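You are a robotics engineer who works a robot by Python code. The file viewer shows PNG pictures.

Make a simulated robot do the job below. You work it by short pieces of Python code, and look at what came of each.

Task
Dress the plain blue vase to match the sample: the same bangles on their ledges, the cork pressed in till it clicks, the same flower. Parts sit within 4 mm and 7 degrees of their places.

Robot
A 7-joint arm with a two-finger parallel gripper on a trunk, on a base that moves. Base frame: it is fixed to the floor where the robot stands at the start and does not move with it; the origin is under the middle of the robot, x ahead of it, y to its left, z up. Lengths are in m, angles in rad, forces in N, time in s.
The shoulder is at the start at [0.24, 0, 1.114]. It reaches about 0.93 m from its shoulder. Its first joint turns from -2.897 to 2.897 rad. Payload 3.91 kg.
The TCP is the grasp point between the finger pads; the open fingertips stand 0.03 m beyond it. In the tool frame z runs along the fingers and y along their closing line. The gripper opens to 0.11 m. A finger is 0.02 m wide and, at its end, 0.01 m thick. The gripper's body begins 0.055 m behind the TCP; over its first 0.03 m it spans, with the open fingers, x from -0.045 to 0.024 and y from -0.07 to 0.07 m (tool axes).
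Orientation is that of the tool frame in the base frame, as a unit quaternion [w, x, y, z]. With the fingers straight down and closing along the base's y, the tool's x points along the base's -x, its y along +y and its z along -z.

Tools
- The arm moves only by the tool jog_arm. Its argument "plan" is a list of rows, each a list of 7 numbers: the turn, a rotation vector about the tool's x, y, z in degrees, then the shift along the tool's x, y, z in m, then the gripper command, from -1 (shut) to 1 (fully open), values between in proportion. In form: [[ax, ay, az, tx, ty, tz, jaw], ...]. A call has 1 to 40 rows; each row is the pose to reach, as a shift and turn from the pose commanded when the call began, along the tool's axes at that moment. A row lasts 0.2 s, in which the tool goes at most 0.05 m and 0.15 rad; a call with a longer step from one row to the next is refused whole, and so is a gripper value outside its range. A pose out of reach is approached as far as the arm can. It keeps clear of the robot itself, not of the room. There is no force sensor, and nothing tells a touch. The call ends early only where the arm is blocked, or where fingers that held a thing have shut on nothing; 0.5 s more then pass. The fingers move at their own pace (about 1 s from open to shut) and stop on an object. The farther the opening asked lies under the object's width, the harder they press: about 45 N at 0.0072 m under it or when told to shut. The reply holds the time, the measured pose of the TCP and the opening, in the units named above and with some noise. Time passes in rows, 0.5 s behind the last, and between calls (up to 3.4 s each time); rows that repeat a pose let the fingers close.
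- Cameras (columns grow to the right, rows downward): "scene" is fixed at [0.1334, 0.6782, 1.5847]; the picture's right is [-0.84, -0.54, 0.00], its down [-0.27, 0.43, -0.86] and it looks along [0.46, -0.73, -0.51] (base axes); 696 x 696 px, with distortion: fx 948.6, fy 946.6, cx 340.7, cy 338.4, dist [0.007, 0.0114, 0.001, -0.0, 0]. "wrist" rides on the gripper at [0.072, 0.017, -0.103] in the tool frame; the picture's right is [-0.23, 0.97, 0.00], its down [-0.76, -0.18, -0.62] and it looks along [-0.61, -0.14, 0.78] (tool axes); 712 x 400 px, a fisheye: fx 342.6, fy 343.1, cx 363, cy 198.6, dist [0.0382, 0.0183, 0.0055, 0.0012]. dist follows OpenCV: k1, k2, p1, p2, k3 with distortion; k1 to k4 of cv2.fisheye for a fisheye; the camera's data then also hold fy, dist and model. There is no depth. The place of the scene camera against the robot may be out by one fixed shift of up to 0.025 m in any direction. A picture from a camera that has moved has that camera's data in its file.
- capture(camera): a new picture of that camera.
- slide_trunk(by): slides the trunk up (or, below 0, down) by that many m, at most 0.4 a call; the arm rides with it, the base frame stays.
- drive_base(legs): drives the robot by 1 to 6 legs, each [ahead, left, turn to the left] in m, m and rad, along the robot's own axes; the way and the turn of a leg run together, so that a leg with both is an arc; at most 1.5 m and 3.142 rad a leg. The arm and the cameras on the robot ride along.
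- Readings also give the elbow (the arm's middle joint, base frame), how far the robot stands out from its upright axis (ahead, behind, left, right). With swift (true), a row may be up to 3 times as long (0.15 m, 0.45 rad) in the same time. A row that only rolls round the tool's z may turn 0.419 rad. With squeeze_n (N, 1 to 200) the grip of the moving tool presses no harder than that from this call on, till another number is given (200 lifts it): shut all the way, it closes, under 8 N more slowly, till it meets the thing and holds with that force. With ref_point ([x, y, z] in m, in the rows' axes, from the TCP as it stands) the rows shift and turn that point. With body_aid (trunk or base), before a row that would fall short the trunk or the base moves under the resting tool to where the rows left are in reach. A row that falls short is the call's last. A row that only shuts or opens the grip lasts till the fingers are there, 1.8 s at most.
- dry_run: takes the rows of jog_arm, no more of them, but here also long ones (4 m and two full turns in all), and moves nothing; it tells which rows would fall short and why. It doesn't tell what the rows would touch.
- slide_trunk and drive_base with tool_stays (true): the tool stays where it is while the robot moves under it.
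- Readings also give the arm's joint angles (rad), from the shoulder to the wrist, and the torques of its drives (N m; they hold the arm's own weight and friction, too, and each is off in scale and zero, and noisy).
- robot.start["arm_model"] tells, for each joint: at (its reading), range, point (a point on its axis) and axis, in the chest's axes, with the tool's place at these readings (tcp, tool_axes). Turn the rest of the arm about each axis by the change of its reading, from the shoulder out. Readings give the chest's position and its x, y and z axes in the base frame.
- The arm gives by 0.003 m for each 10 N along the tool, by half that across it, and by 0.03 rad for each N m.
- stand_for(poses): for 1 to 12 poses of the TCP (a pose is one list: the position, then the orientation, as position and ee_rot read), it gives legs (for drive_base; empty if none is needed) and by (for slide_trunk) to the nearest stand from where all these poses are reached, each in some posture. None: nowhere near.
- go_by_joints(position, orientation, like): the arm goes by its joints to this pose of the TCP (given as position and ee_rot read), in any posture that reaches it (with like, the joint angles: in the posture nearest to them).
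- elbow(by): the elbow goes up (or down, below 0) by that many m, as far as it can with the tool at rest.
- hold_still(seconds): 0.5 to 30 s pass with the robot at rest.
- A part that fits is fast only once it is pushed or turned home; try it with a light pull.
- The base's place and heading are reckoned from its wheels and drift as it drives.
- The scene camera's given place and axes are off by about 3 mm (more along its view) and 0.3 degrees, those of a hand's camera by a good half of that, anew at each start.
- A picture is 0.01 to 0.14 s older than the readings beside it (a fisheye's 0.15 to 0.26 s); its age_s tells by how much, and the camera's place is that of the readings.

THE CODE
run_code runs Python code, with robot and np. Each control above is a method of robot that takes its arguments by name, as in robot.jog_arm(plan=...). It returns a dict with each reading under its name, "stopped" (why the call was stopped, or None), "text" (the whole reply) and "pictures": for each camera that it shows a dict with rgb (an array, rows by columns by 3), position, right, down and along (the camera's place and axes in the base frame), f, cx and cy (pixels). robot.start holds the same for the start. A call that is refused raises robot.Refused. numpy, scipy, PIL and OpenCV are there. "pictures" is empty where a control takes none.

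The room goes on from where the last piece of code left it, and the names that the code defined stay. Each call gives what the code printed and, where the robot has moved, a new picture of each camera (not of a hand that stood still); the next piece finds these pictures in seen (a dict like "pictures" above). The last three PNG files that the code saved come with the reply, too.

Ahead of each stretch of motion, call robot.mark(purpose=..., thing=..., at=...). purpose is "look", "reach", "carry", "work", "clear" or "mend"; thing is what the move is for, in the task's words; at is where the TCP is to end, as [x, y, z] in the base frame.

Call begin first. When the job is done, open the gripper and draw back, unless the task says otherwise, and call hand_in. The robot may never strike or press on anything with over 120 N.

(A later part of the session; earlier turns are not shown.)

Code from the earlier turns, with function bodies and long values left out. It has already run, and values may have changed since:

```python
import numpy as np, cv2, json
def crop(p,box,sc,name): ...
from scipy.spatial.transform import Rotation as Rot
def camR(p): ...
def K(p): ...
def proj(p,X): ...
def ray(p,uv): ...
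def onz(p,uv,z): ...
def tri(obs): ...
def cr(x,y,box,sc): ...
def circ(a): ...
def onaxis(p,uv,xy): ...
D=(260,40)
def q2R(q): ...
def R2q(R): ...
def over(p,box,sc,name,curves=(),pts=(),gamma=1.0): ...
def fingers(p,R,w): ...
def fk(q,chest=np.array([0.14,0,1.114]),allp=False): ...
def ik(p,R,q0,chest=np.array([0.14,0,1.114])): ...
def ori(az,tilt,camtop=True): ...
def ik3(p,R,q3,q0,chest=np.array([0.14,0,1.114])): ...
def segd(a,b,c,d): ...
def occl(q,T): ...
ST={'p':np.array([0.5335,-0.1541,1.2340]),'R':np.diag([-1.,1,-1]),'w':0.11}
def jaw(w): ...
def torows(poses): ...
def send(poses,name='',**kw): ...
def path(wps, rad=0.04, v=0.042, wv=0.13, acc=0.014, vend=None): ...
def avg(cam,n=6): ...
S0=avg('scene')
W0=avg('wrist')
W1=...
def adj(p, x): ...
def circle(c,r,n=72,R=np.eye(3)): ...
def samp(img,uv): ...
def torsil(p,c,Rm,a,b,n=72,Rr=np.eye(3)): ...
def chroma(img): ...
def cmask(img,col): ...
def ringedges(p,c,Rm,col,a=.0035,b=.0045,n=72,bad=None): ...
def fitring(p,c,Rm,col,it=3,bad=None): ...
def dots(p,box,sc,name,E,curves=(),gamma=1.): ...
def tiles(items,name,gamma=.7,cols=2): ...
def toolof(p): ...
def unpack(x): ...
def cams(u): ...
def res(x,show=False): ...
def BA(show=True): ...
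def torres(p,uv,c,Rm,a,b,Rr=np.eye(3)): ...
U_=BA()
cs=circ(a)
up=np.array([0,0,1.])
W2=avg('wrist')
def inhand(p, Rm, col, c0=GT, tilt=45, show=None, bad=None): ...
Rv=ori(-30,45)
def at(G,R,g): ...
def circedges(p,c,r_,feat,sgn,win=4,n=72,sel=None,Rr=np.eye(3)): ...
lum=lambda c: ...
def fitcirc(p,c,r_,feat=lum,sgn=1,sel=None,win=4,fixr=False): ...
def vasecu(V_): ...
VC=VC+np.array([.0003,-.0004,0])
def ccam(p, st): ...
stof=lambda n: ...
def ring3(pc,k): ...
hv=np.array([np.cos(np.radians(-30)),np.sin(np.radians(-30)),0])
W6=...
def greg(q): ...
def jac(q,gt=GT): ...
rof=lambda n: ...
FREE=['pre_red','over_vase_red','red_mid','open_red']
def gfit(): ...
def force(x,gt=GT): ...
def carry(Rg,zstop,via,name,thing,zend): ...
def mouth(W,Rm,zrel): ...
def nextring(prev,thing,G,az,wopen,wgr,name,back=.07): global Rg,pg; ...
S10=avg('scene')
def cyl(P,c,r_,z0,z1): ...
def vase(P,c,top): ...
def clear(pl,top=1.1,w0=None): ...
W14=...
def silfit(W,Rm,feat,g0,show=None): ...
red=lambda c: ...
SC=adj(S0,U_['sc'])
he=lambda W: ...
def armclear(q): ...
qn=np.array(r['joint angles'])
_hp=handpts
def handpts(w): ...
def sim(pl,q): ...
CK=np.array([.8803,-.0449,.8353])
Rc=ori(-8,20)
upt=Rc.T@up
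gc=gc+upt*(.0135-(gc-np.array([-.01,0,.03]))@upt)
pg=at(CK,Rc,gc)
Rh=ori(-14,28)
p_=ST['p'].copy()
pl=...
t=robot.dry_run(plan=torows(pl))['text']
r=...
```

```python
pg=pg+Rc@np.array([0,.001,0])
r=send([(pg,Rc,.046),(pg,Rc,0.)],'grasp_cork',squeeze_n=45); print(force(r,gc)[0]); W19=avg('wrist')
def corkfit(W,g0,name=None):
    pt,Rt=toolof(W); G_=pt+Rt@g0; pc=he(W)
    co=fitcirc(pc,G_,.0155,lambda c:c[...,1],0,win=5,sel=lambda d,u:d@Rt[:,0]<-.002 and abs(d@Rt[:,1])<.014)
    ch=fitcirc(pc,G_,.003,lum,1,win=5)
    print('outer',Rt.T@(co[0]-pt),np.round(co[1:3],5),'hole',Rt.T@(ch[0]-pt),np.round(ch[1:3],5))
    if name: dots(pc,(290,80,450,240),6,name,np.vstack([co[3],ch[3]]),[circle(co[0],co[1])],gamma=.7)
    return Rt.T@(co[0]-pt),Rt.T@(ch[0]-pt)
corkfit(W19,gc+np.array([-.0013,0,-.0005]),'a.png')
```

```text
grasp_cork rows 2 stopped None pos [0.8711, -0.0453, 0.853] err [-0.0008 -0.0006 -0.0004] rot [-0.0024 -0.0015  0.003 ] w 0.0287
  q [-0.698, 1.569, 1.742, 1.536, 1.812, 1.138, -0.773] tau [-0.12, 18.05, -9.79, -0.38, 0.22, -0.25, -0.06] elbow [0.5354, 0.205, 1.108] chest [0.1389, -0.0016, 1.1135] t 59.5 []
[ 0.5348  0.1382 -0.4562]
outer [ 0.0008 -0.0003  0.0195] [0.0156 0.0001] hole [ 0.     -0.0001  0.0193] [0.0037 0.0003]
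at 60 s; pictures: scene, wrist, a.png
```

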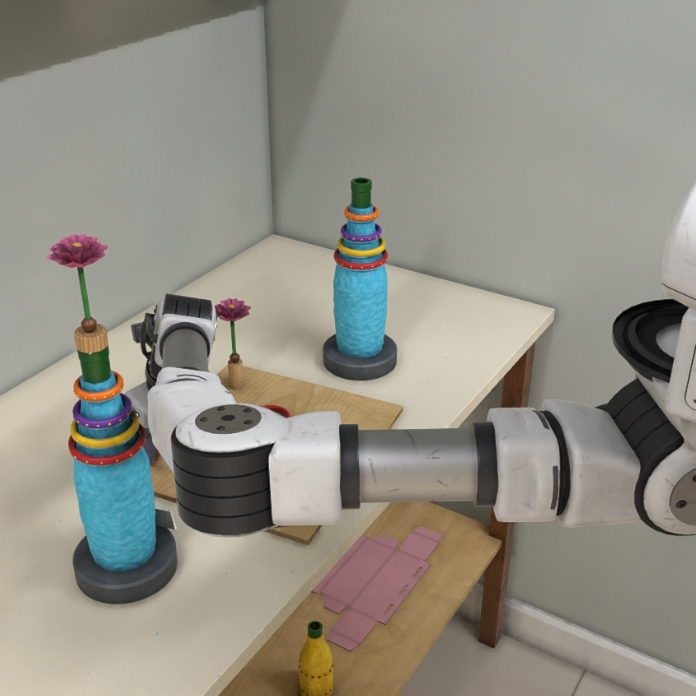

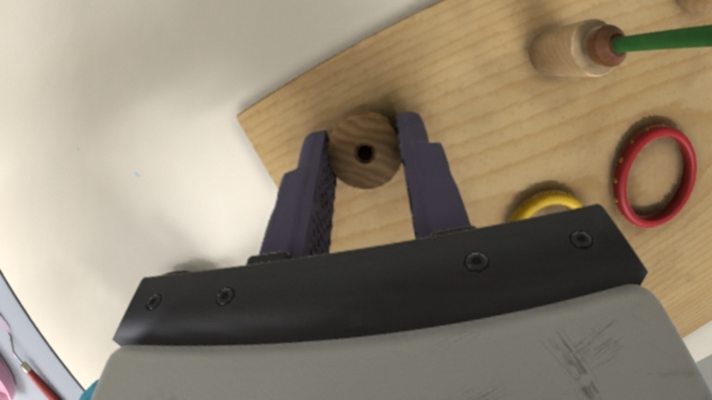

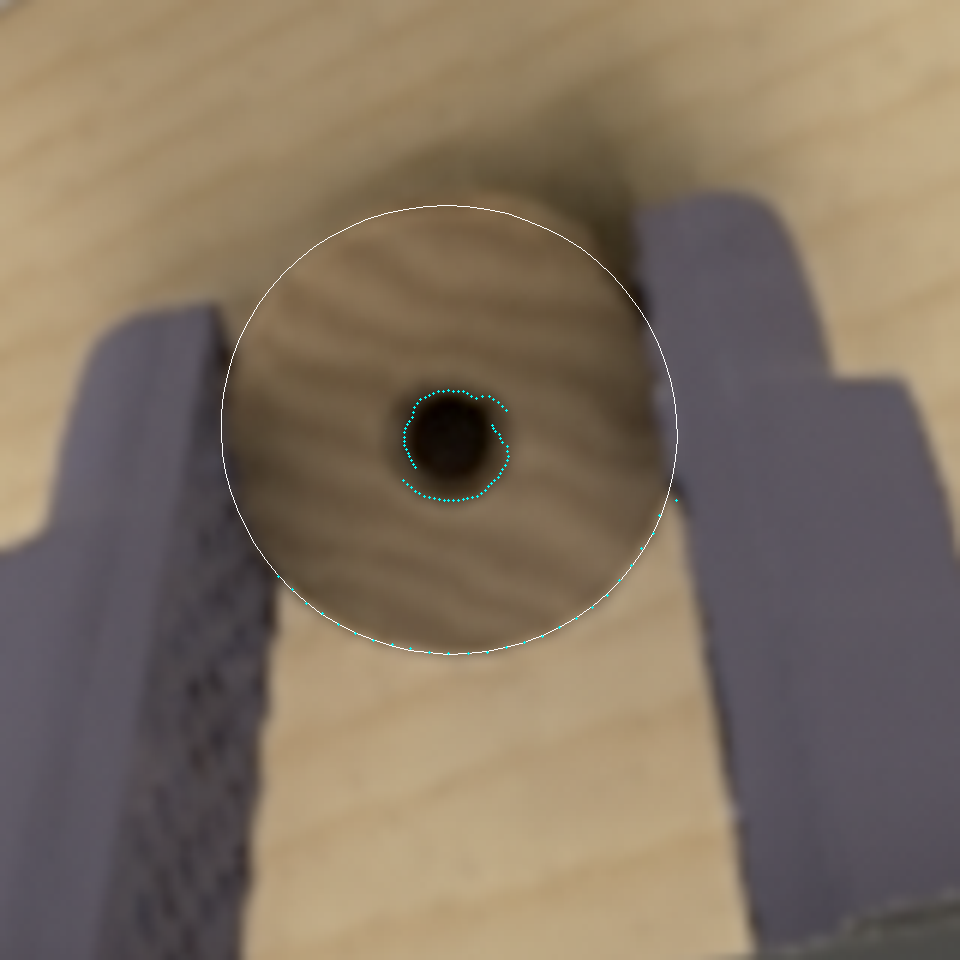

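```python
gc=np.array([.0004,-.0003,.0194]); Rcv=ori(-32,20); hc=np.array([np.cos(np.radians(-32)),np.sin(np.radians(-32)),0])
R1_=ori(-14,20); R2_=ori(-29,20)
wp=[(pg+up*.05,Rc,0.,.018),(at([.81,-.11,.985],R1_,gc),R1_,0.),(at([.755,-.345,1.155],R2_,gc),R2_,0.),(at(VC-hc*.018+up*1.152,Rcv,gc),Rcv,0.,.025)]
pl=path(wp,rad=[.022,.06,.035],acc=.011)
q,c_,e=sim(pl,np.array(r['joint angles'])); print(clear(pl,w0=.03),q,c_,e)
print(min(vase(circle(p+R@gc-up*.036,.012),VC,1.1) for p,R,w in pl))
t=robot.dry_run(plan=torows(pl))['text']; print(t)
if 'every row' in t and c_>.025:
    robot.mark(purpose='carry',thing='cork',at=[float(x) for x in at(VC+up*1.12,Rcv,gc)])
    r=send(pl,'cork_over'); print(force(r,gc)[0]); W20=avg('wrist'); S20=avg('scene')
    pt,Rt=toolof(W20); G_=pt+Rt@gc; V_=G_+hc*.018-up*1.153
    over(he(W20),(290,60,450,220),6,'a.png',[circle(G_,.0155)]+vasecu(V_)[:2],gamma=.7); over(adj(S20,U_['sc']),(310,115,430,245),6,'b.png')
```

```text
{'vase': 0.04, 'sample': 0.053, 'pink': 0.107, 'grey': 0.017, 'board': 0.021} [ 0.0493  1.9743  1.4681  1.1111  1.4572  1.5543 -0.64  ] 0.035 1.945184644334115e-05
0.015999999999999792
every row is in reach
cork_over rows 19 stopped None pos [0.7754, -0.4007, 1.1702] err [0.0001 0.0007 0.0001] rot [-0.0002  0.0021  0.0028] w 0.0287
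  q [0.052, 1.946, 1.424, 1.112, 1.503, 1.585, -0.646] tau [-0.87, 19.49, -7.96, -1.49, 0.34, -0.39, -0.05] elbow [0.5715, -0.0492, 1.2492] chest [0.1393, -0.0002, 1.1145] t 63.7 []
[ 0.878  -1.2696 -0.593 ]
at 64 s; pictures: scene, wrist, a.png, b.png
```

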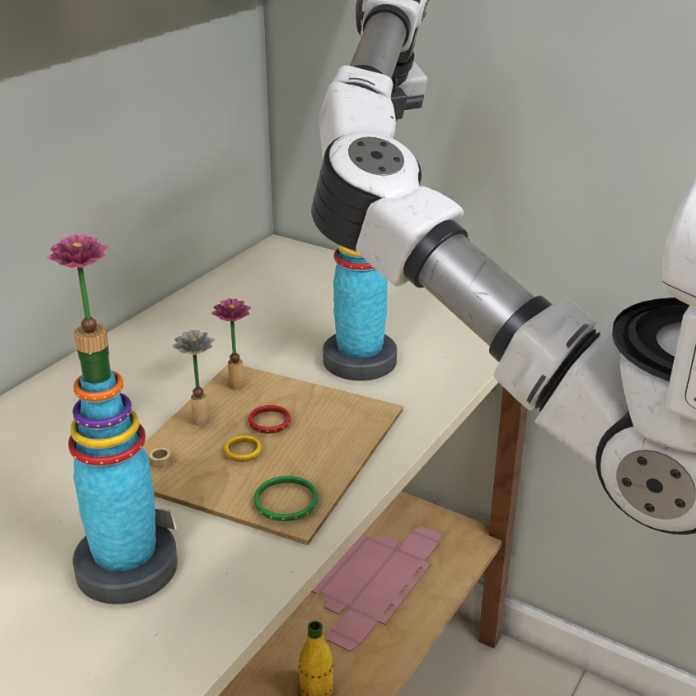

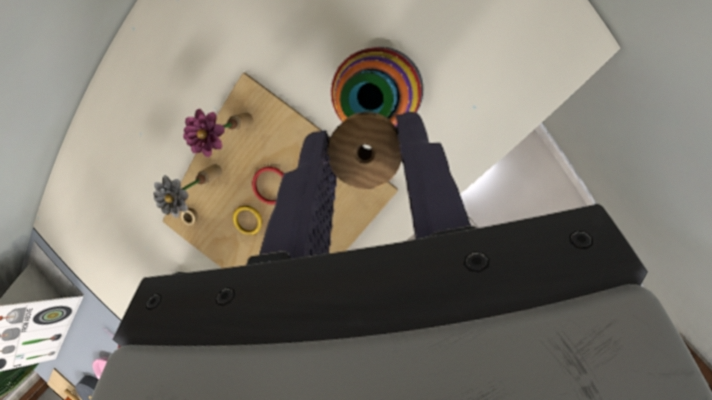

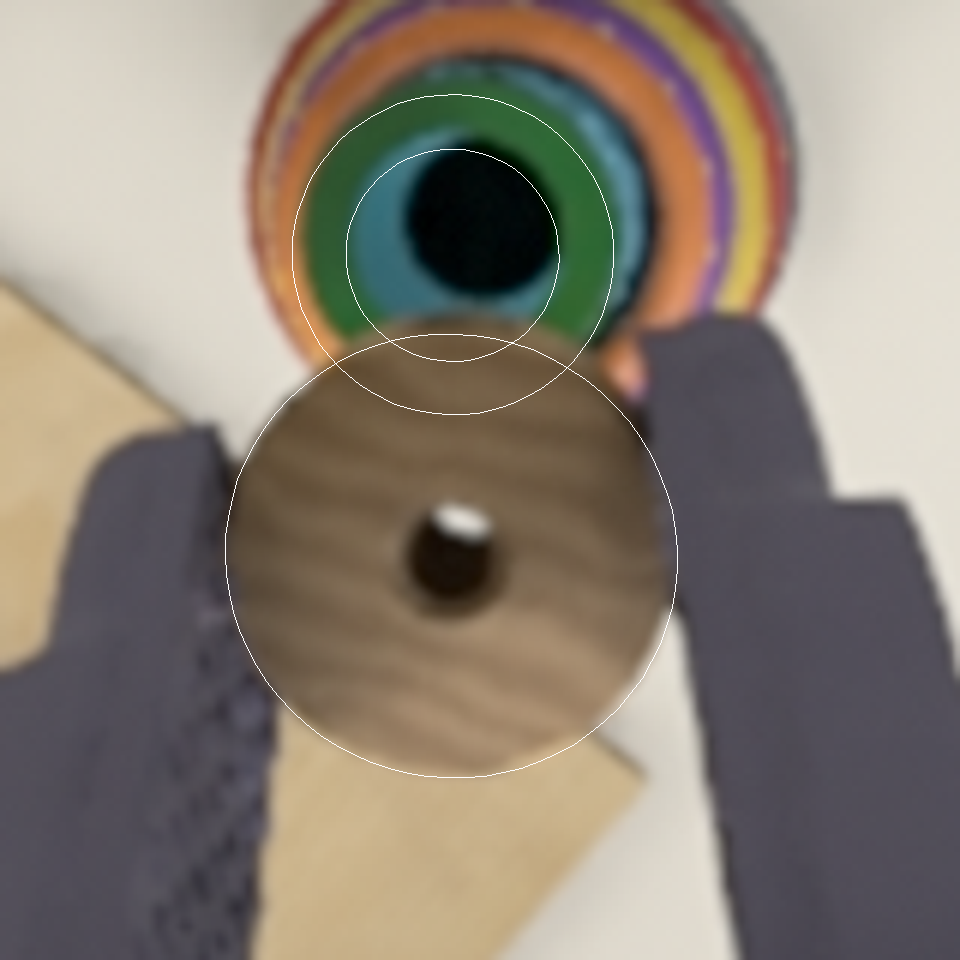

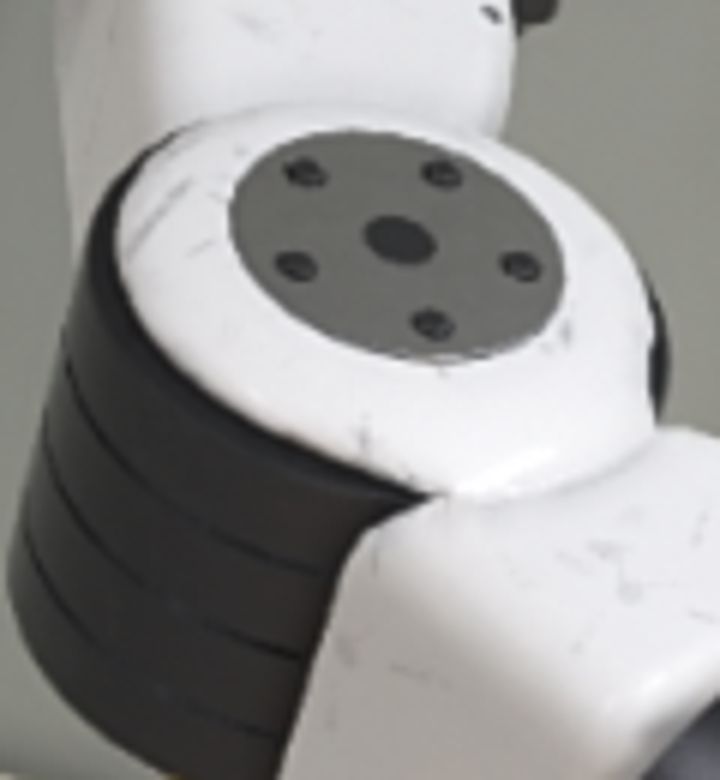

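```python
pc=he(W20); pt,Rt=toolof(W20); go,gh=corkfit(W20,gc); G_=pt+Rt@gc
grn=lambda c:c[...,1]-np.maximum(c[...,0],c[...,2])
c0=G_+hc*.020+Rt[:,1]*.001-up*(1.152-1.0985); sel=lambda d,u:u[1]<110
co=fitcirc(pc,c0,.0148,grn,-1,sel=sel,win=3); ci=fitcirc(pc,c0,.0095,grn,1,sel=sel,win=3)
print(co[0]-G_,co[1:3],ci[0]-G_,ci[1:3]); print('planned',hc*.018)
dots(pc,(290,40,450,200),6,'a.png',np.vstack([co[3],ci[3]]),[circle(G_,.0042),circle(G_-up*.026,.003),circle(G_-up*.0155,.0155)],gamma=.7)
VK=ST['p']+Rcv@gc+((co[0]+ci[0])/2-G_); VK[2]=0; print(VK,VC)
FREE+=['yel_mid','open_large yellow bangle','pur_mid','open_purple bangle','at_or','or_mid','open_or','at_cork','cork_over']; GM=gfit()
for n in FREE: print(n,force(rof(n))[0].round(1))
```

```text
outer [ 0.0011 -0.0005  0.0196] [0.0157 0.0002] hole [-0.0005 -0.0003  0.0191] [0.0033 0.0004]
[ 0.0163 -0.0112 -0.0535] (np.float64(0.014643545196767537), np.float64(0.00034230645754110945)) [ 0.0164 -0.0109 -0.0535] (np.float64(0.009590896243617334), np.float64(0.00023411147977471855))
planned [ 0.0153 -0.0095  0.    ]
[ 0.7977 -0.416   0.    ] [ 0.7967 -0.4144  0.    ]
pre_red [-0.9  0.5 -0.5]
over_vase_red [-1.   0.6  0.4]
red_mid [ 0.1 -0.5  0.6]
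open_red [-0.4  0.2 -0.1]
yel_mid [ 0.1  0.  -0.1]
open_large yellow bangle [ 0.2  0.3 -0.2]
pur_mid [-0.7  0.9 -0.7]
open_purple bangle [ 0.1 -0.3  0.8]
at_or [ 1.3 -1.1 -0.4]
or_mid [-0.   0.3 -0.1]
open_or [-0.1  0.5  0.4]
at_cork [ 0.6 -0.5 -0.2]
cork_over [ 0.5 -0.9 -0.4]
at 64 s; pictures: a.png
```

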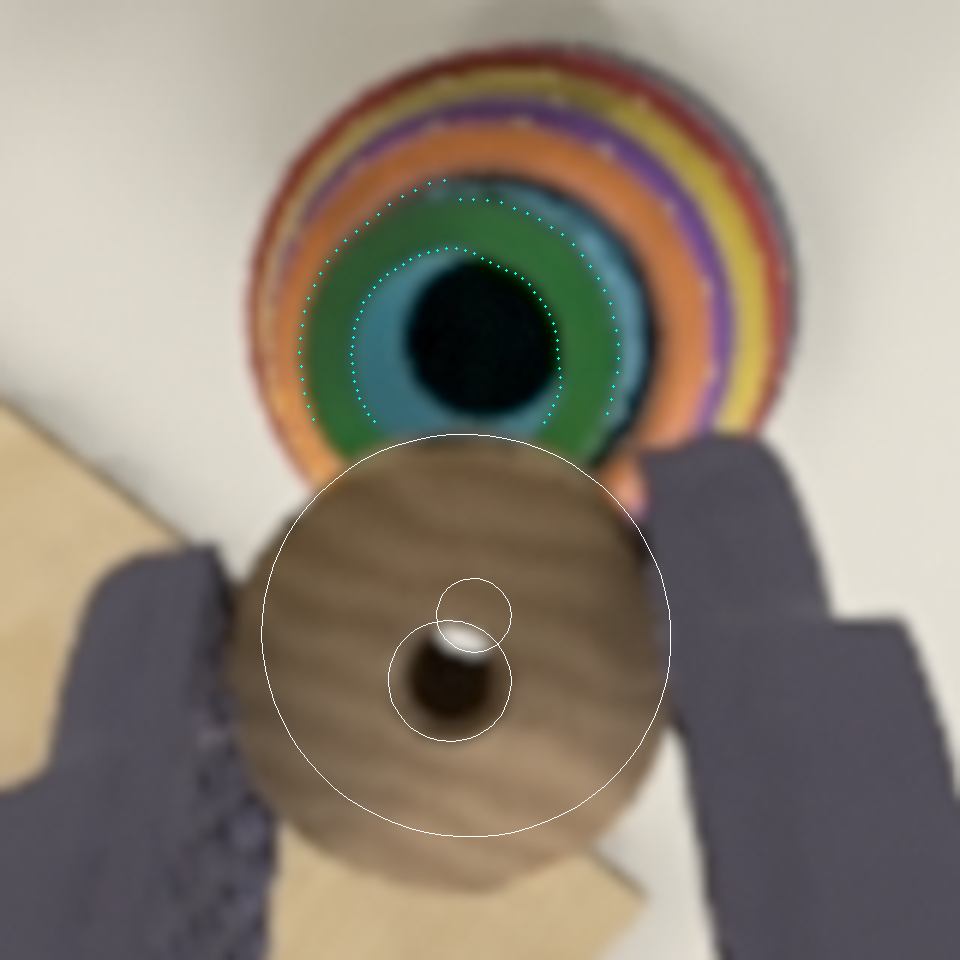

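```python
VK=VK+Rcv[:,1]*.0002
pl=path([(at(VK+up*1.140,Rcv,gc),Rcv,0.,.012),(at(VK+up*1.118,Rcv,gc),Rcv,0.,.005)],rad=.006,acc=.005)
r=send(pl,'cork_in'); print(force(r,gc)); W21=avg('wrist'); S21=avg('scene')
def ringsview(W,name,zc):
    pc=he(W); pt,Rt=toolof(W); G_=pt+Rt@gc; V_=G_-up*zc
    over(pc,(270,50,470,230),5,name,[circle(G_,.0042),torsil(pc,V_+up*1.0505,.022,.003,.004)[0],torsil(pc,V_+up*.981,.037,.003,.004)[0]],gamma=.7)
ringsview(W21,'a.png',1.118)
```

```text
cork_in rows 9 stopped None pos [0.7909, -0.4111, 1.1366] err [-0.0006  0.0016  0.0005] rot [0.0036 0.001  0.0035] w 0.029
  q [0.086, 1.897, 1.464, 1.07, 1.536, 1.538, -0.627] tau [-0.35, 19.16, -8.06, -1.78, 0.33, -0.84, -0.07] elbow [0.5755, -0.0628, 1.2368] chest [0.1391, 0.0002, 1.1145] t 65.8 []
(array([-1.723 ,  1.6989,  0.984 ]), array([ 0.0392, -0.8039, -0.1034, -0.1145,  0.0472, -0.5215, -0.0388]))
at 66 s; pictures: scene, wrist, a.png
```

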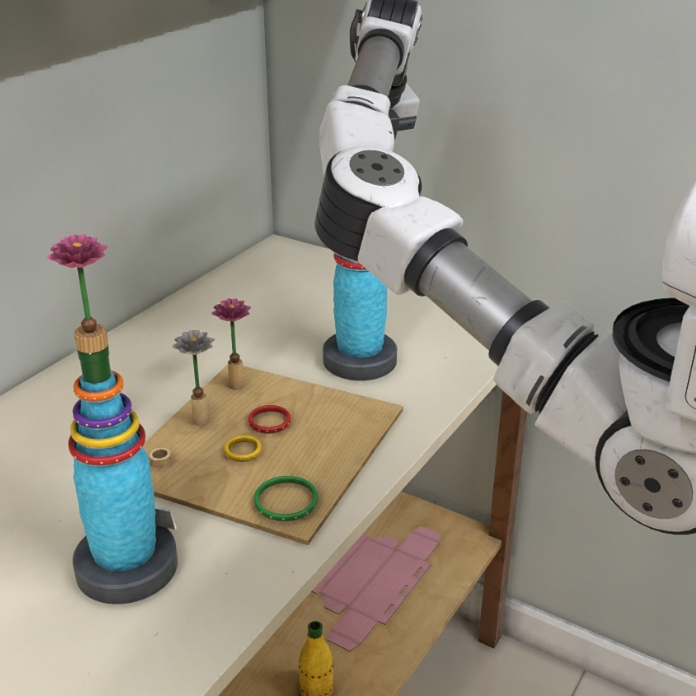

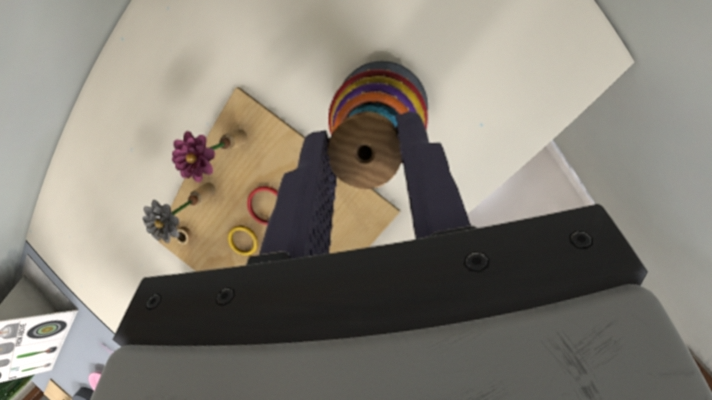

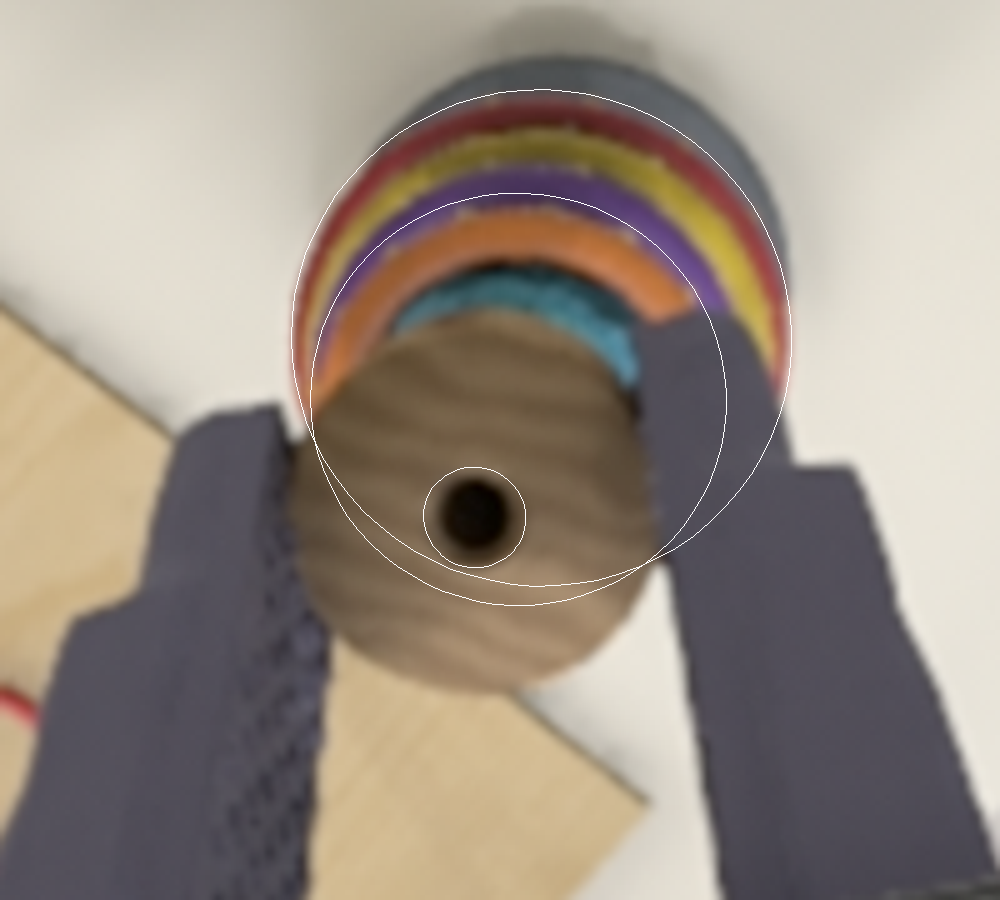

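```python
VK2=VK-hc*.0013
robot.mark(purpose='work',thing='cork',at=[float(x) for x in at(VK2+up*1.114,Rcv,gc)])
pl=[(at(VK2+up*z,Rcv,gc),Rcv,0.) for z in (1.116,1.1135,1.111,1.109,1.1075)]
r=send(pl,'cork_press1'); print(force(r,gc)); W22=avg('wrist'); S22=avg('scene')
for n in ('cork_over','cork_in','cork_press1'):
    x=rof(n); pf,Rf=fk(np.array(x['joint angles']),np.array(x['chest position'])); print(n,pf+Rf@gc,np.array(x['position'])+q2R(x['ee_rot'])@gc)
ringsview(W22,'a.png',1.115)
```

```text
cork_press1 rows 5 stopped None pos [0.7886, -0.4097, 1.1315] err [-0.0018  0.0023  0.0059] rot [-0.0016 -0.0016  0.0049] w 0.0288
  q [0.073, 1.89, 1.466, 1.098, 1.541, 1.525, -0.641] tau [1.16, 13.6, -5.84, -0.29, -0.35, -0.5, -0.04] elbow [0.5757, -0.0593, 1.2321] chest [0.1401, 0.0012, 1.1165] t 67.0 []
(array([-0.3362,  3.5163,  9.9804]), array([ 1.5492, -6.2521,  2.264 ,  1.4015, -0.639 , -0.1803, -0.0088]))
cork_over [ 0.7808 -0.4041  1.1521] [ 0.7815 -0.4041  1.1521]
cork_in [ 0.7964 -0.4154  1.1179] [ 0.797  -0.4145  1.1185]
cork_press1 [ 0.7962 -0.4138  1.1139] [ 0.7948 -0.4132  1.1134]
at 67 s; pictures: scene, wrist, a.png
```

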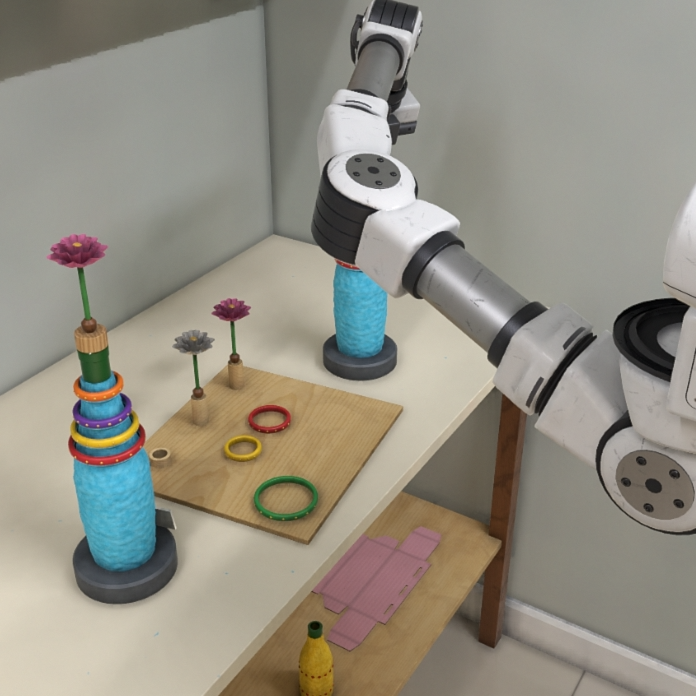

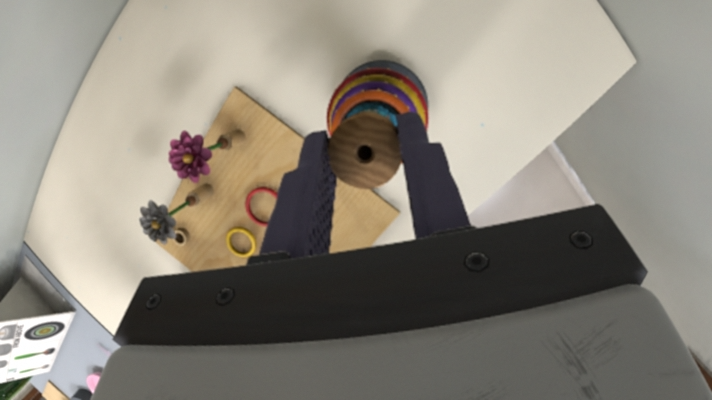

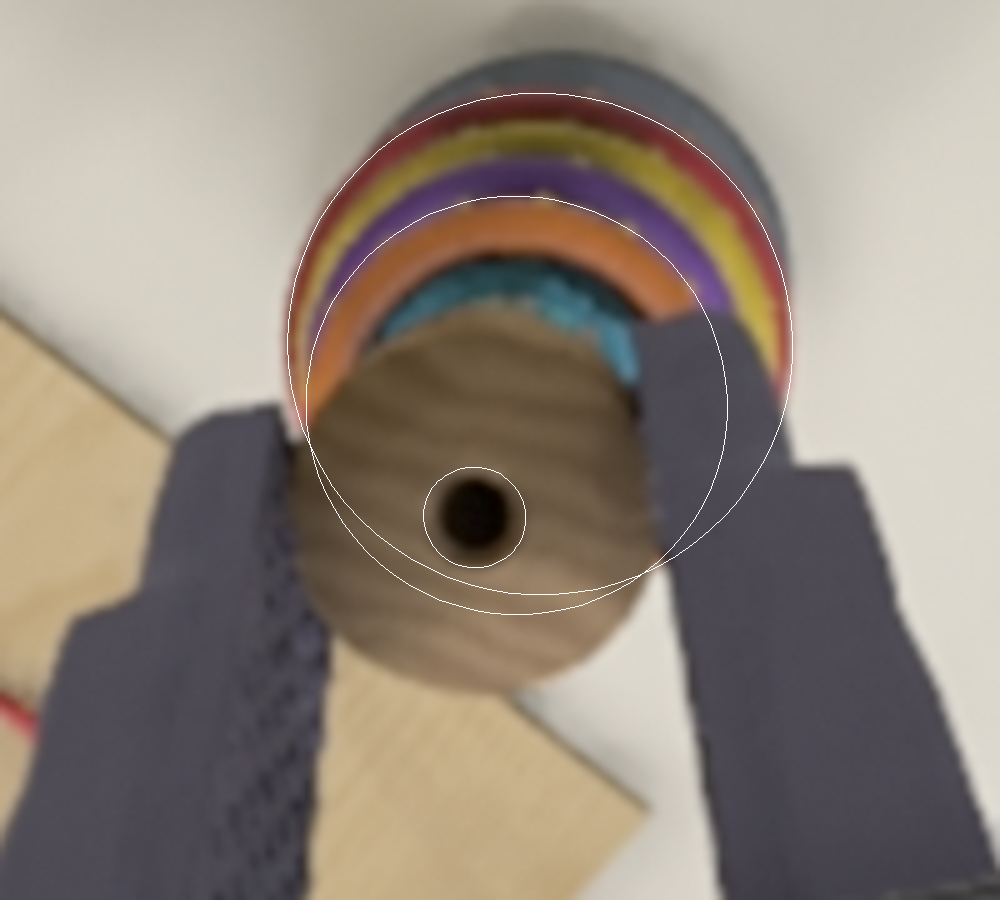

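```python
VK3=VK2+np.array([.0007,.0025,0])
pl=[(at(VK2+(VK3-VK2)*f+up*z,Rcv,gc),Rcv,0.) for f,z in ((.5,1.1055),(.75,1.103),(.85,1.1005),(.95,1.0985),(1,1.0975))]
r=send(pl,'cork_press2'); print(force(r,gc)); W23=avg('wrist'); S23=avg('scene')
def ckz(n,W):
    x=rof(n); pf,Rf=fk(np.array(x['joint angles']),np.array(x['chest position'])); pt,Rt=toolof(W); print(n,pf+Rf@gc,np.array(x['position'])+q2R(x['ee_rot'])@gc,pt+Rt@gc,x['chest axes'][2])
for n,W in (('cork_over',W20),('cork_in',W21),('cork_press1',W22),('cork_press2',W23)): ckz(n,W)
ringsview(W23,'a.png',1.115)
tiles([(S20,(310,240,410,390),5),(S23,(310,240,410,390),5)],'b.png',gamma=1)
```

```text
cork_press2 rows 5 stopped None pos [0.7881, -0.4092, 1.1313] err [-0.003   0.0003  0.0157] rot [-0.0112 -0.0136  0.004 ] w 0.0288
  q [0.059, 1.887, 1.464, 1.119, 1.548, 1.51, -0.651] tau [-0.21, 4.52, 1.02, 1.95, -1.62, 2.01, 0.02] elbow [0.5756, -0.056, 1.2308] chest [0.1389, 0.0002, 1.1154] t 68.1 []
(array([ 5.0709, -3.004 , 26.1224]), array([  0.1792, -15.2267,   9.2299,   3.659 ,  -1.9169,   2.3395,
         0.0512]))
cork_over [ 0.7808 -0.4041  1.1521] [ 0.7815 -0.4041  1.1521] [ 0.7832 -0.4034  1.1533] [0.0, -0.0002, 1.0]
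cork_in [ 0.7964 -0.4154  1.1179] [ 0.797  -0.4145  1.1185] [ 0.7976 -0.415   1.1188] [-0.0003, 0.0002, 1.0]
cork_press1 [ 0.7962 -0.4138  1.1139] [ 0.7948 -0.4132  1.1134] [ 0.7961 -0.4118  1.1135] [-0.0008, 0.0007, 1.0]
cork_press2 [ 0.7962 -0.4134  1.1113] [ 0.7945 -0.4128  1.1133] [ 0.795  -0.4134  1.1144] [-0.0018, 0.0009, 1.0]
at 68 s; pictures: scene, wrist, a.png, b.png
```

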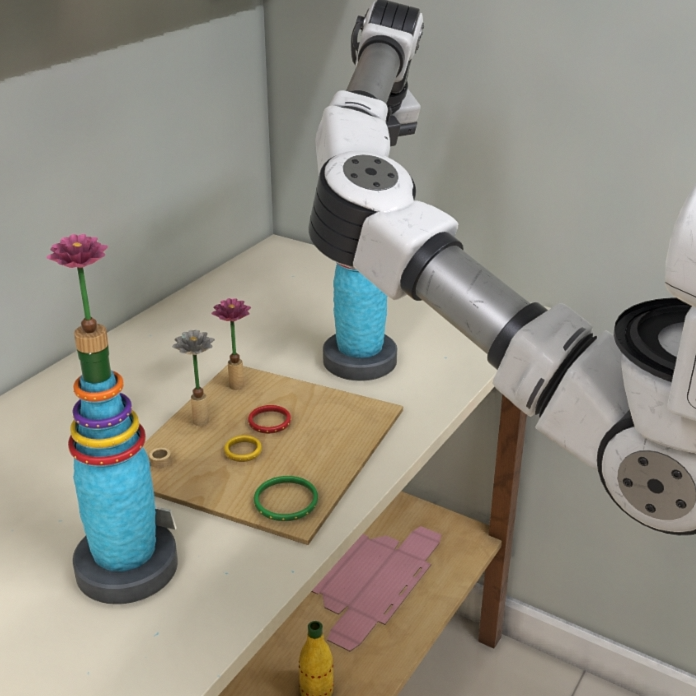

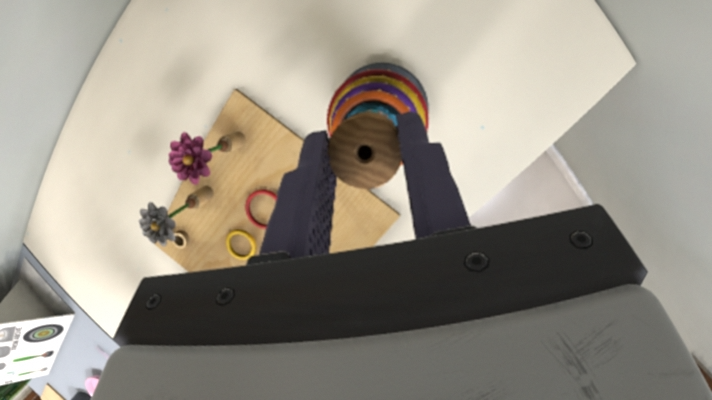

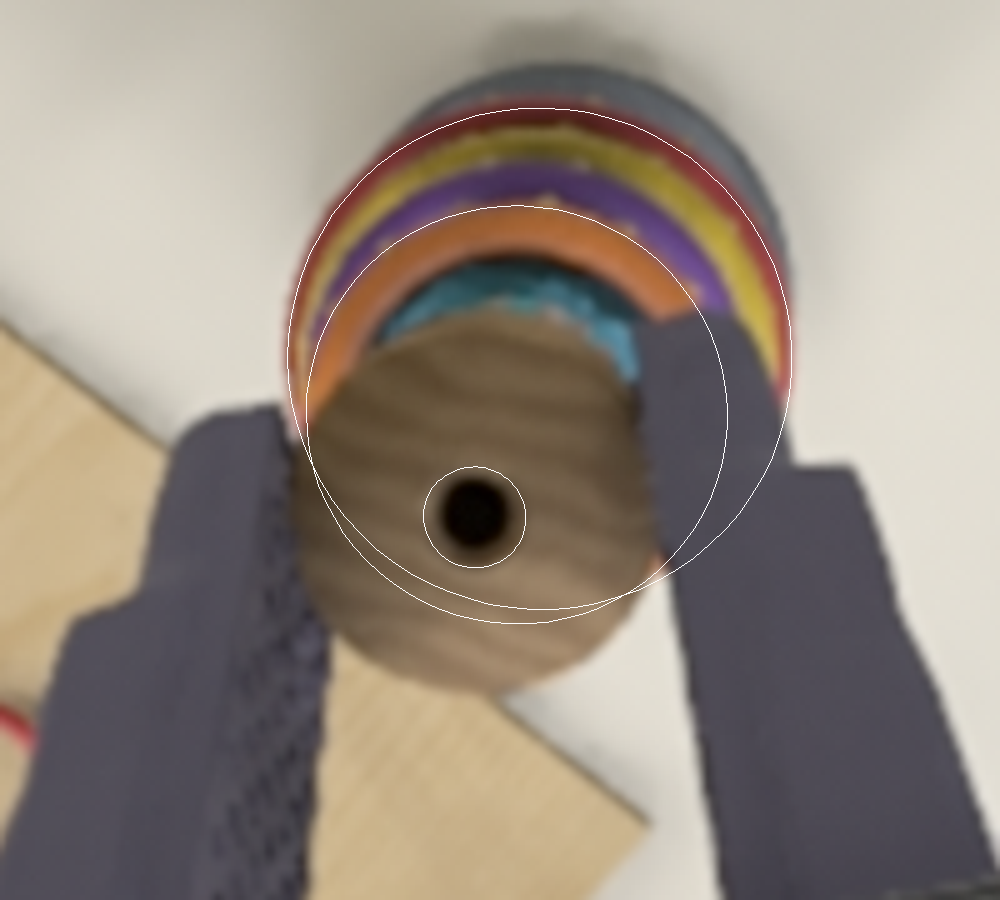

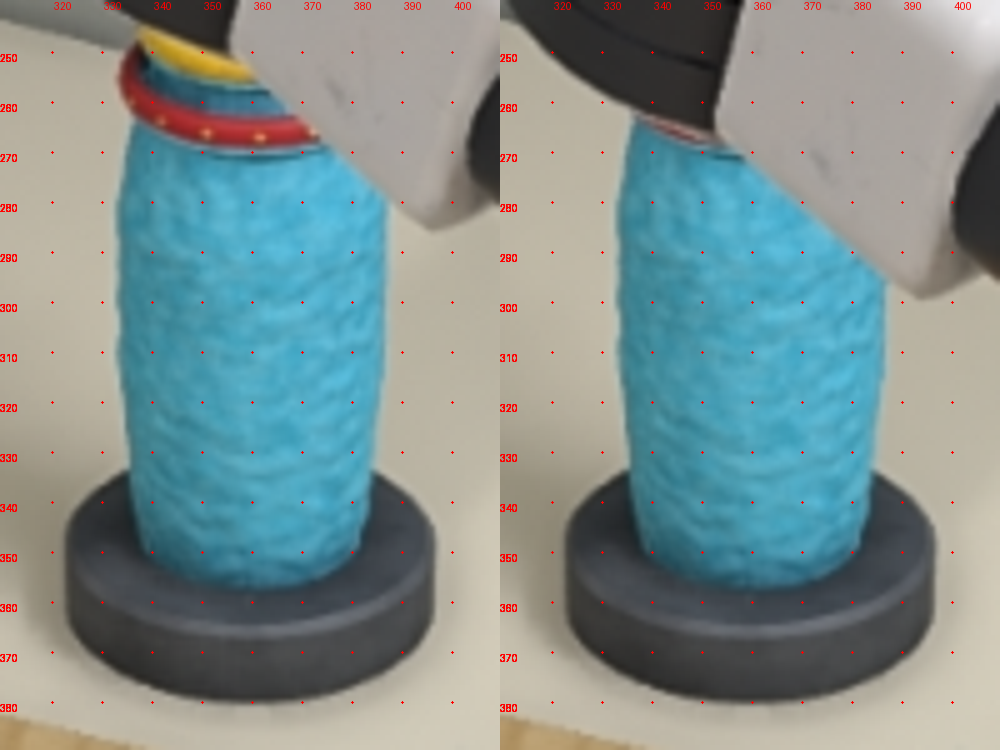

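```python
VK4=np.array([.7961,-.4143,0])
pl=[(at(VK3+(VK4-VK3)*f+up*z,Rcv,gc),Rcv,0.) for f,z in ((.2,1.101),(.6,1.107),(.9,1.112),(1,1.115),(1,1.1168))]
r=send(pl,'cork_pull'); print(force(r,gc)); W24=avg('wrist'); S24=avg('scene'); ckz('cork_pull',W24)
tiles([(W21,(310,50,450,190),4),(W22,(310,50,450,190),4),(W23,(310,50,450,190),4),(W24,(310,50,450,190),4)],'a.png')
tiles([(S20,(310,240,410,390),5),(S24,(310,240,410,390),5)],'b.png',gamma=1)
```

```text
cork_pull rows 5 stopped None pos [0.791, -0.4108, 1.1325] err [ 0.001   0.     -0.0024] rot [-0.0018 -0.0036  0.0031] w 0.0287
  q [0.072, 1.894, 1.466, 1.098, 1.539, 1.525, -0.641] tau [-0.01, 23.12, -10.45, -2.78, 0.32, -0.45, -0.03] elbow [0.5794, -0.0577, 1.233] chest [0.141, -0.0002, 1.1146] t 69.4 []
(array([-0.2368,  0.491 , -5.8983]), array([ 0.3792,  3.2953, -2.3553, -1.0632,  0.0295, -0.1287,  0.0012]))
cork_pull [ 0.7971 -0.4148  1.1142] [ 0.7972 -0.4143  1.1144] [ 0.7977 -0.4134  1.114 ] [0.0006, -0.0003, 1.0]
at 69 s; pictures: scene, wrist, a.png, b.png
```

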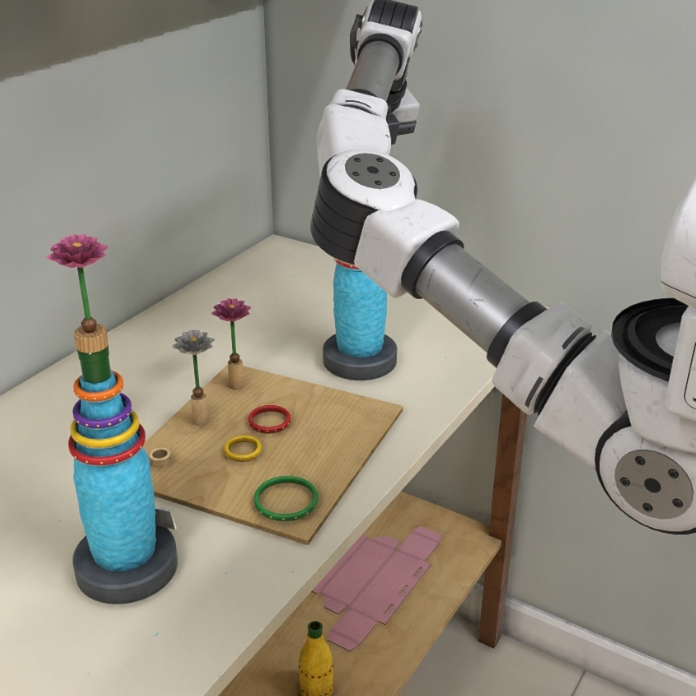

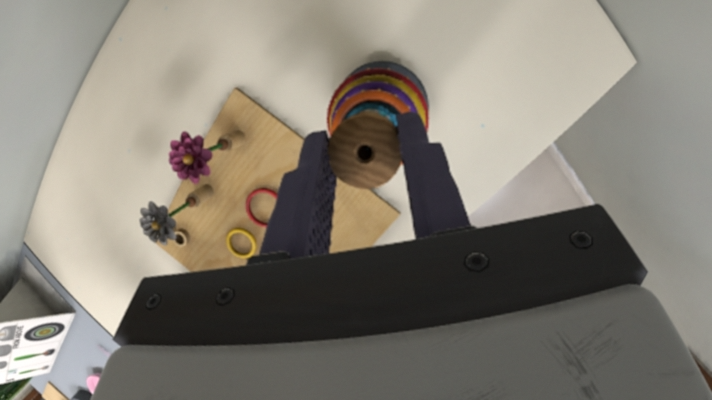

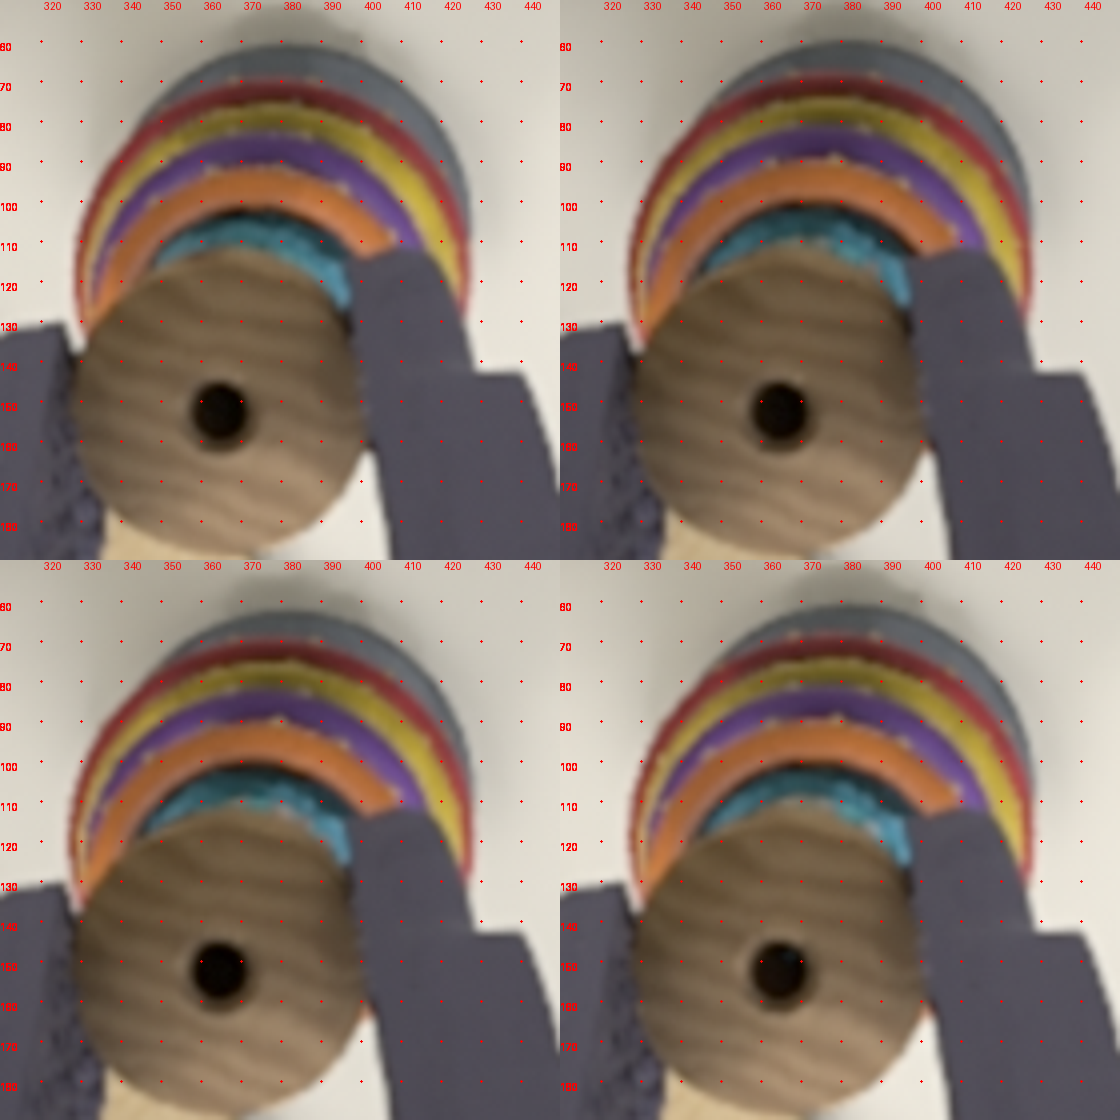

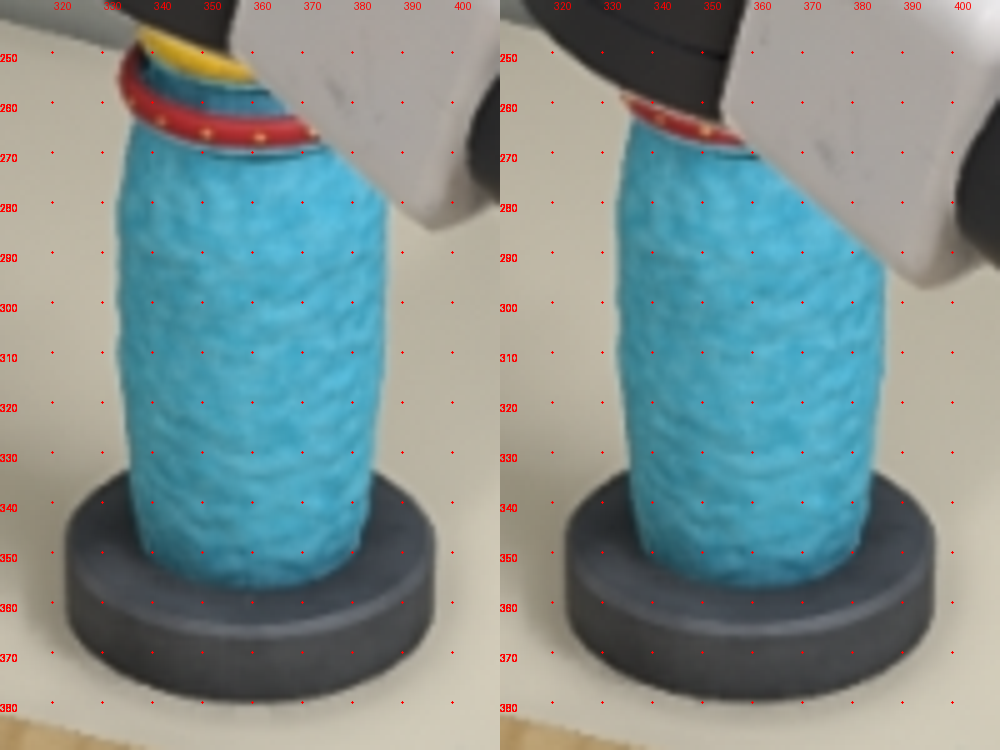

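```python
BD=np.array([.9086,-.2433,.8562]); qn=np.array(r['joint angles'])
gf=np.array([0,0,.019]); TL=63
def planfl(azg):
    Rf=ori(azg,TL,False); hf=np.array([np.cos(np.radians(azg)),np.sin(np.radians(azg)),0])
    G=BD+up*.024; p_=at(VK4+up*1.1142,Rcv,gc)
    def Rm(f,az,tl): return ori(az,tl)@Rot.from_rotvec([0,0,np.pi*f]).as_matrix()
    wp=[(p_+up*.02-hc*.035,Rm(0,-31,23),.05,.02),(np.array([.735,-.29,1.06]),Rm(.55,-25,45),.04),(at(G-hf*.085+up*.03,Rf,gf),Rm(1,azg,TL-2),.032),(at(G-hf*.035+up*.004,Rf,gf),Rf,.03,.02)]
    return path(wp,rad=[.02,.08,.025],acc=.012,wv=.14),Rf,hf,G
for azg in (-15,-22):
    pl,Rf,hf,G=planfl(azg); q,c_,e=sim(pl,qn); print(azg,len(pl),clear(pl[2:]),q.round(2),c_,round(e,4),fk(q,allp=True)[2][3])
    print('  at grasp',clear([(at(G,Rf,gf),Rf,.03)]))
    for azv in (-15,-5,5):
        R_=ori(azv,TL,False); q2=q.copy()
        for t in np.linspace(0,1,10):
            q2,e=ik(at(G+(VK4+up*1.175-G)*t,R_,gf),ori(azg+(azv-azg)*t,TL,False),q2)
        print('   ',azv,q2.round(2),round(e,4),fk(q2,allp=True)[2][3],np.array(occl(q2,VK4+up*1.118)))
for n in ('over_vase_red','red_mid','red_down','yel_down'): print(n,np.array(occl(np.array(rof(n)['joint angles']),VK4+up*1.1)))
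```

```text
-15 30 {'vase': 0.026, 'sample': 0.218, 'pink': 0.026, 'grey': 0.024, 'board': 0.041} [-0.33  1.88  2.2   1.83  2.83  0.9   1.06] 0.112 0.0 [0.5793 0.0865 1.2046]
  at grasp {'vase': 0.092, 'sample': 0.231, 'pink': 0.014, 'grey': 0.004, 'board': 0.037}
    -15 [-0.09  2.16  1.69  1.66  2.11  1.19  1.59] 0.0 [ 0.5428 -0.0078  1.3117] [0.017 0.019 0.085]
    -5 [0.02 2.16 1.75 1.57 2.09 1.36 1.51] 0.0 [ 0.5411 -0.0412  1.3102] [0.036 0.036 0.092]
    5 [0.14 2.16 1.82 1.46 2.05 1.5  1.44] 0.0 [ 0.5354 -0.0767  1.3081] [0.058 0.058 0.1  ]
-22 30 {'vase': 0.026, 'sample': 0.196, 'pink': 0.026, 'grey': 0.013, 'board': 0.041} [-0.6   1.4   1.77  1.83  2.86  0.89  1.78] 0.083 0.0043 [0.5509 0.1723 1.047 ]
  at grasp {'vase': 0.099, 'sample': 0.211, 'pink': 0.014, 'grey': -0.003, 'board': 0.037}
    -15 [-0.08  1.83  1.39  1.66  2.37  1.46  1.8 ] 0.0 [ 0.5881 -0.0071  1.2118] [0.076 0.026 0.085]
    -5 [0.02 1.82 1.39 1.57 2.42 1.63 1.73] 0.0 [ 0.5869 -0.0421  1.2074] [0.064 0.035 0.092]
    5 [0.12 1.81 1.41 1.46 2.47 1.78 1.67] 0.0 [ 0.5817 -0.0778  1.2036] [0.058 0.046 0.1  ]
over_vase_red [0.065 0.006 0.062]
red_mid [0.11  0.034 0.046]
red_down [0.121 0.049 0.062]
yel_down [0.118 0.039 0.05 ]
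at 69 s; pictures: none, as the robot has not moved
```

```python
G=BD+up*.024
for dz in (0,-.1):
  ch=np.array([.14,0,1.114+dz])
  for tl in (60,65):
    for az in (0,10):
        Rf=ori(az,tl,False); c_=clear([(at(G+up*d,Rf,gf),Rf,.024) for d in (0,.02,.04)]); print(dz,tl,az,'grey',c_['grey'],'vase',c_['vase'],'pink',clear([(at(G,Rf,gf),Rf,.024)])['pink'])
        for q3 in (1.6,1.85,2.1):
            q,e=ik3(at(G,Rf,gf),Rf,q3,np.array([-.4,1.6,1.9,1.8,2.6,1.1,1.4]),ch); print('     ',q.round(2),round(e,3),fk(q,ch,True)[2][3].round(2))
tiles([(S10,(165,360,345,520),5)],'a.png')
```

```text
0 60 0 grey 0.018 vase 0.069 pink 0.011
      [-0.36  1.31  1.64  1.62  2.86  1.29  1.68] 0.007 [0.58 0.09 1.02]
      [-0.32  1.54  1.85  1.62  2.73  1.21  1.45] 0.0 [0.59 0.08 1.09]
      [-0.22  1.77  2.1   1.62  2.58  1.09  1.21] 0.0 [0.59 0.05 1.17]
0 60 10 grey 0.031 vase 0.051 pink 0.011
      [-0.27  1.32  1.63  1.54  2.86  1.45  1.57] 0.004 [0.59 0.06 1.02]
      [-0.23  1.54  1.85  1.54  2.68  1.37  1.36] 0.0 [0.6  0.05 1.09]
      [-0.14  1.75  2.1   1.54  2.49  1.24  1.16] 0.0 [0.6  0.02 1.16]
0 65 0 grey 0.022 vase 0.069 pink 0.015
      [-0.35  1.43  1.77  1.63  2.86  1.26  1.51] 0.036 [0.59 0.09 1.06]
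      [-0.33  1.5   1.85  1.64  2.86  1.24  1.41] 0.001 [0.59 0.08 1.08]
      [-0.23  1.73  2.1   1.64  2.72  1.16  1.15] 0.0 [0.6  0.05 1.15]
0 65 10 grey 0.035 vase 0.05 pink 0.015
      [-0.25  1.41  1.75  1.55  2.86  1.43  1.44] 0.023 [0.59 0.06 1.05]
      [-0.23  1.49  1.85  1.55  2.81  1.41  1.34] 0.0 [0.6  0.05 1.08]
      [-0.14  1.72  2.1   1.55  2.61  1.31  1.11] 0.0 [0.6  0.02 1.15]
-0.1 60 0 grey 0.018 vase 0.069 pink 0.011
      [-0.37  1.54  1.6   1.68  2.64  1.33  1.68] 0.0 [0.59 0.1  1.  ]
      [-0.32  1.81  1.85  1.68  2.47  1.18  1.44] 0.0 [0.58 0.08 1.09]
      [-0.22  2.03  2.1   1.68  2.34  1.02  1.24] 0.0 [0.57 0.04 1.16]
-0.1 60 10 grey 0.031 vase 0.051 pink 0.011
      [-0.27  1.54  1.6   1.6   2.65  1.5   1.58] 0.0 [0.6  0.06 1.  ]
      [-0.24  1.79  1.85  1.6   2.43  1.35  1.37] 0.0 [0.59 0.05 1.08]
      [-0.14  2.    2.1   1.6   2.26  1.19  1.21] 0.0 [0.58 0.02 1.15]
-0.1 65 0 grey 0.022 vase 0.069 pink 0.015
      [-0.37  1.49  1.6   1.71  2.78  1.35  1.66] 0.0 [0.59 0.1  0.98]
      [-0.33  1.77  1.85  1.71  2.61  1.23  1.39] 0.0 [0.59 0.08 1.08]
      [-0.23  2.    2.1   1.71  2.48  1.09  1.17] 0.0 [0.57 0.05 1.15]
-0.1 65 10 grey 0.035 vase 0.05 pink 0.015
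      [-0.28  1.5   1.6   1.62  2.78  1.52  1.57] 0.0 [0.59 0.06 0.99]
      [-0.24  1.75  1.85  1.62  2.56  1.4   1.34] 0.0 [0.59 0.05 1.07]
      [-0.14  1.97  2.1   1.62  2.38  1.25  1.15] 0.0 [0.58 0.02 1.14]
at 69 s; pictures: a.png
```

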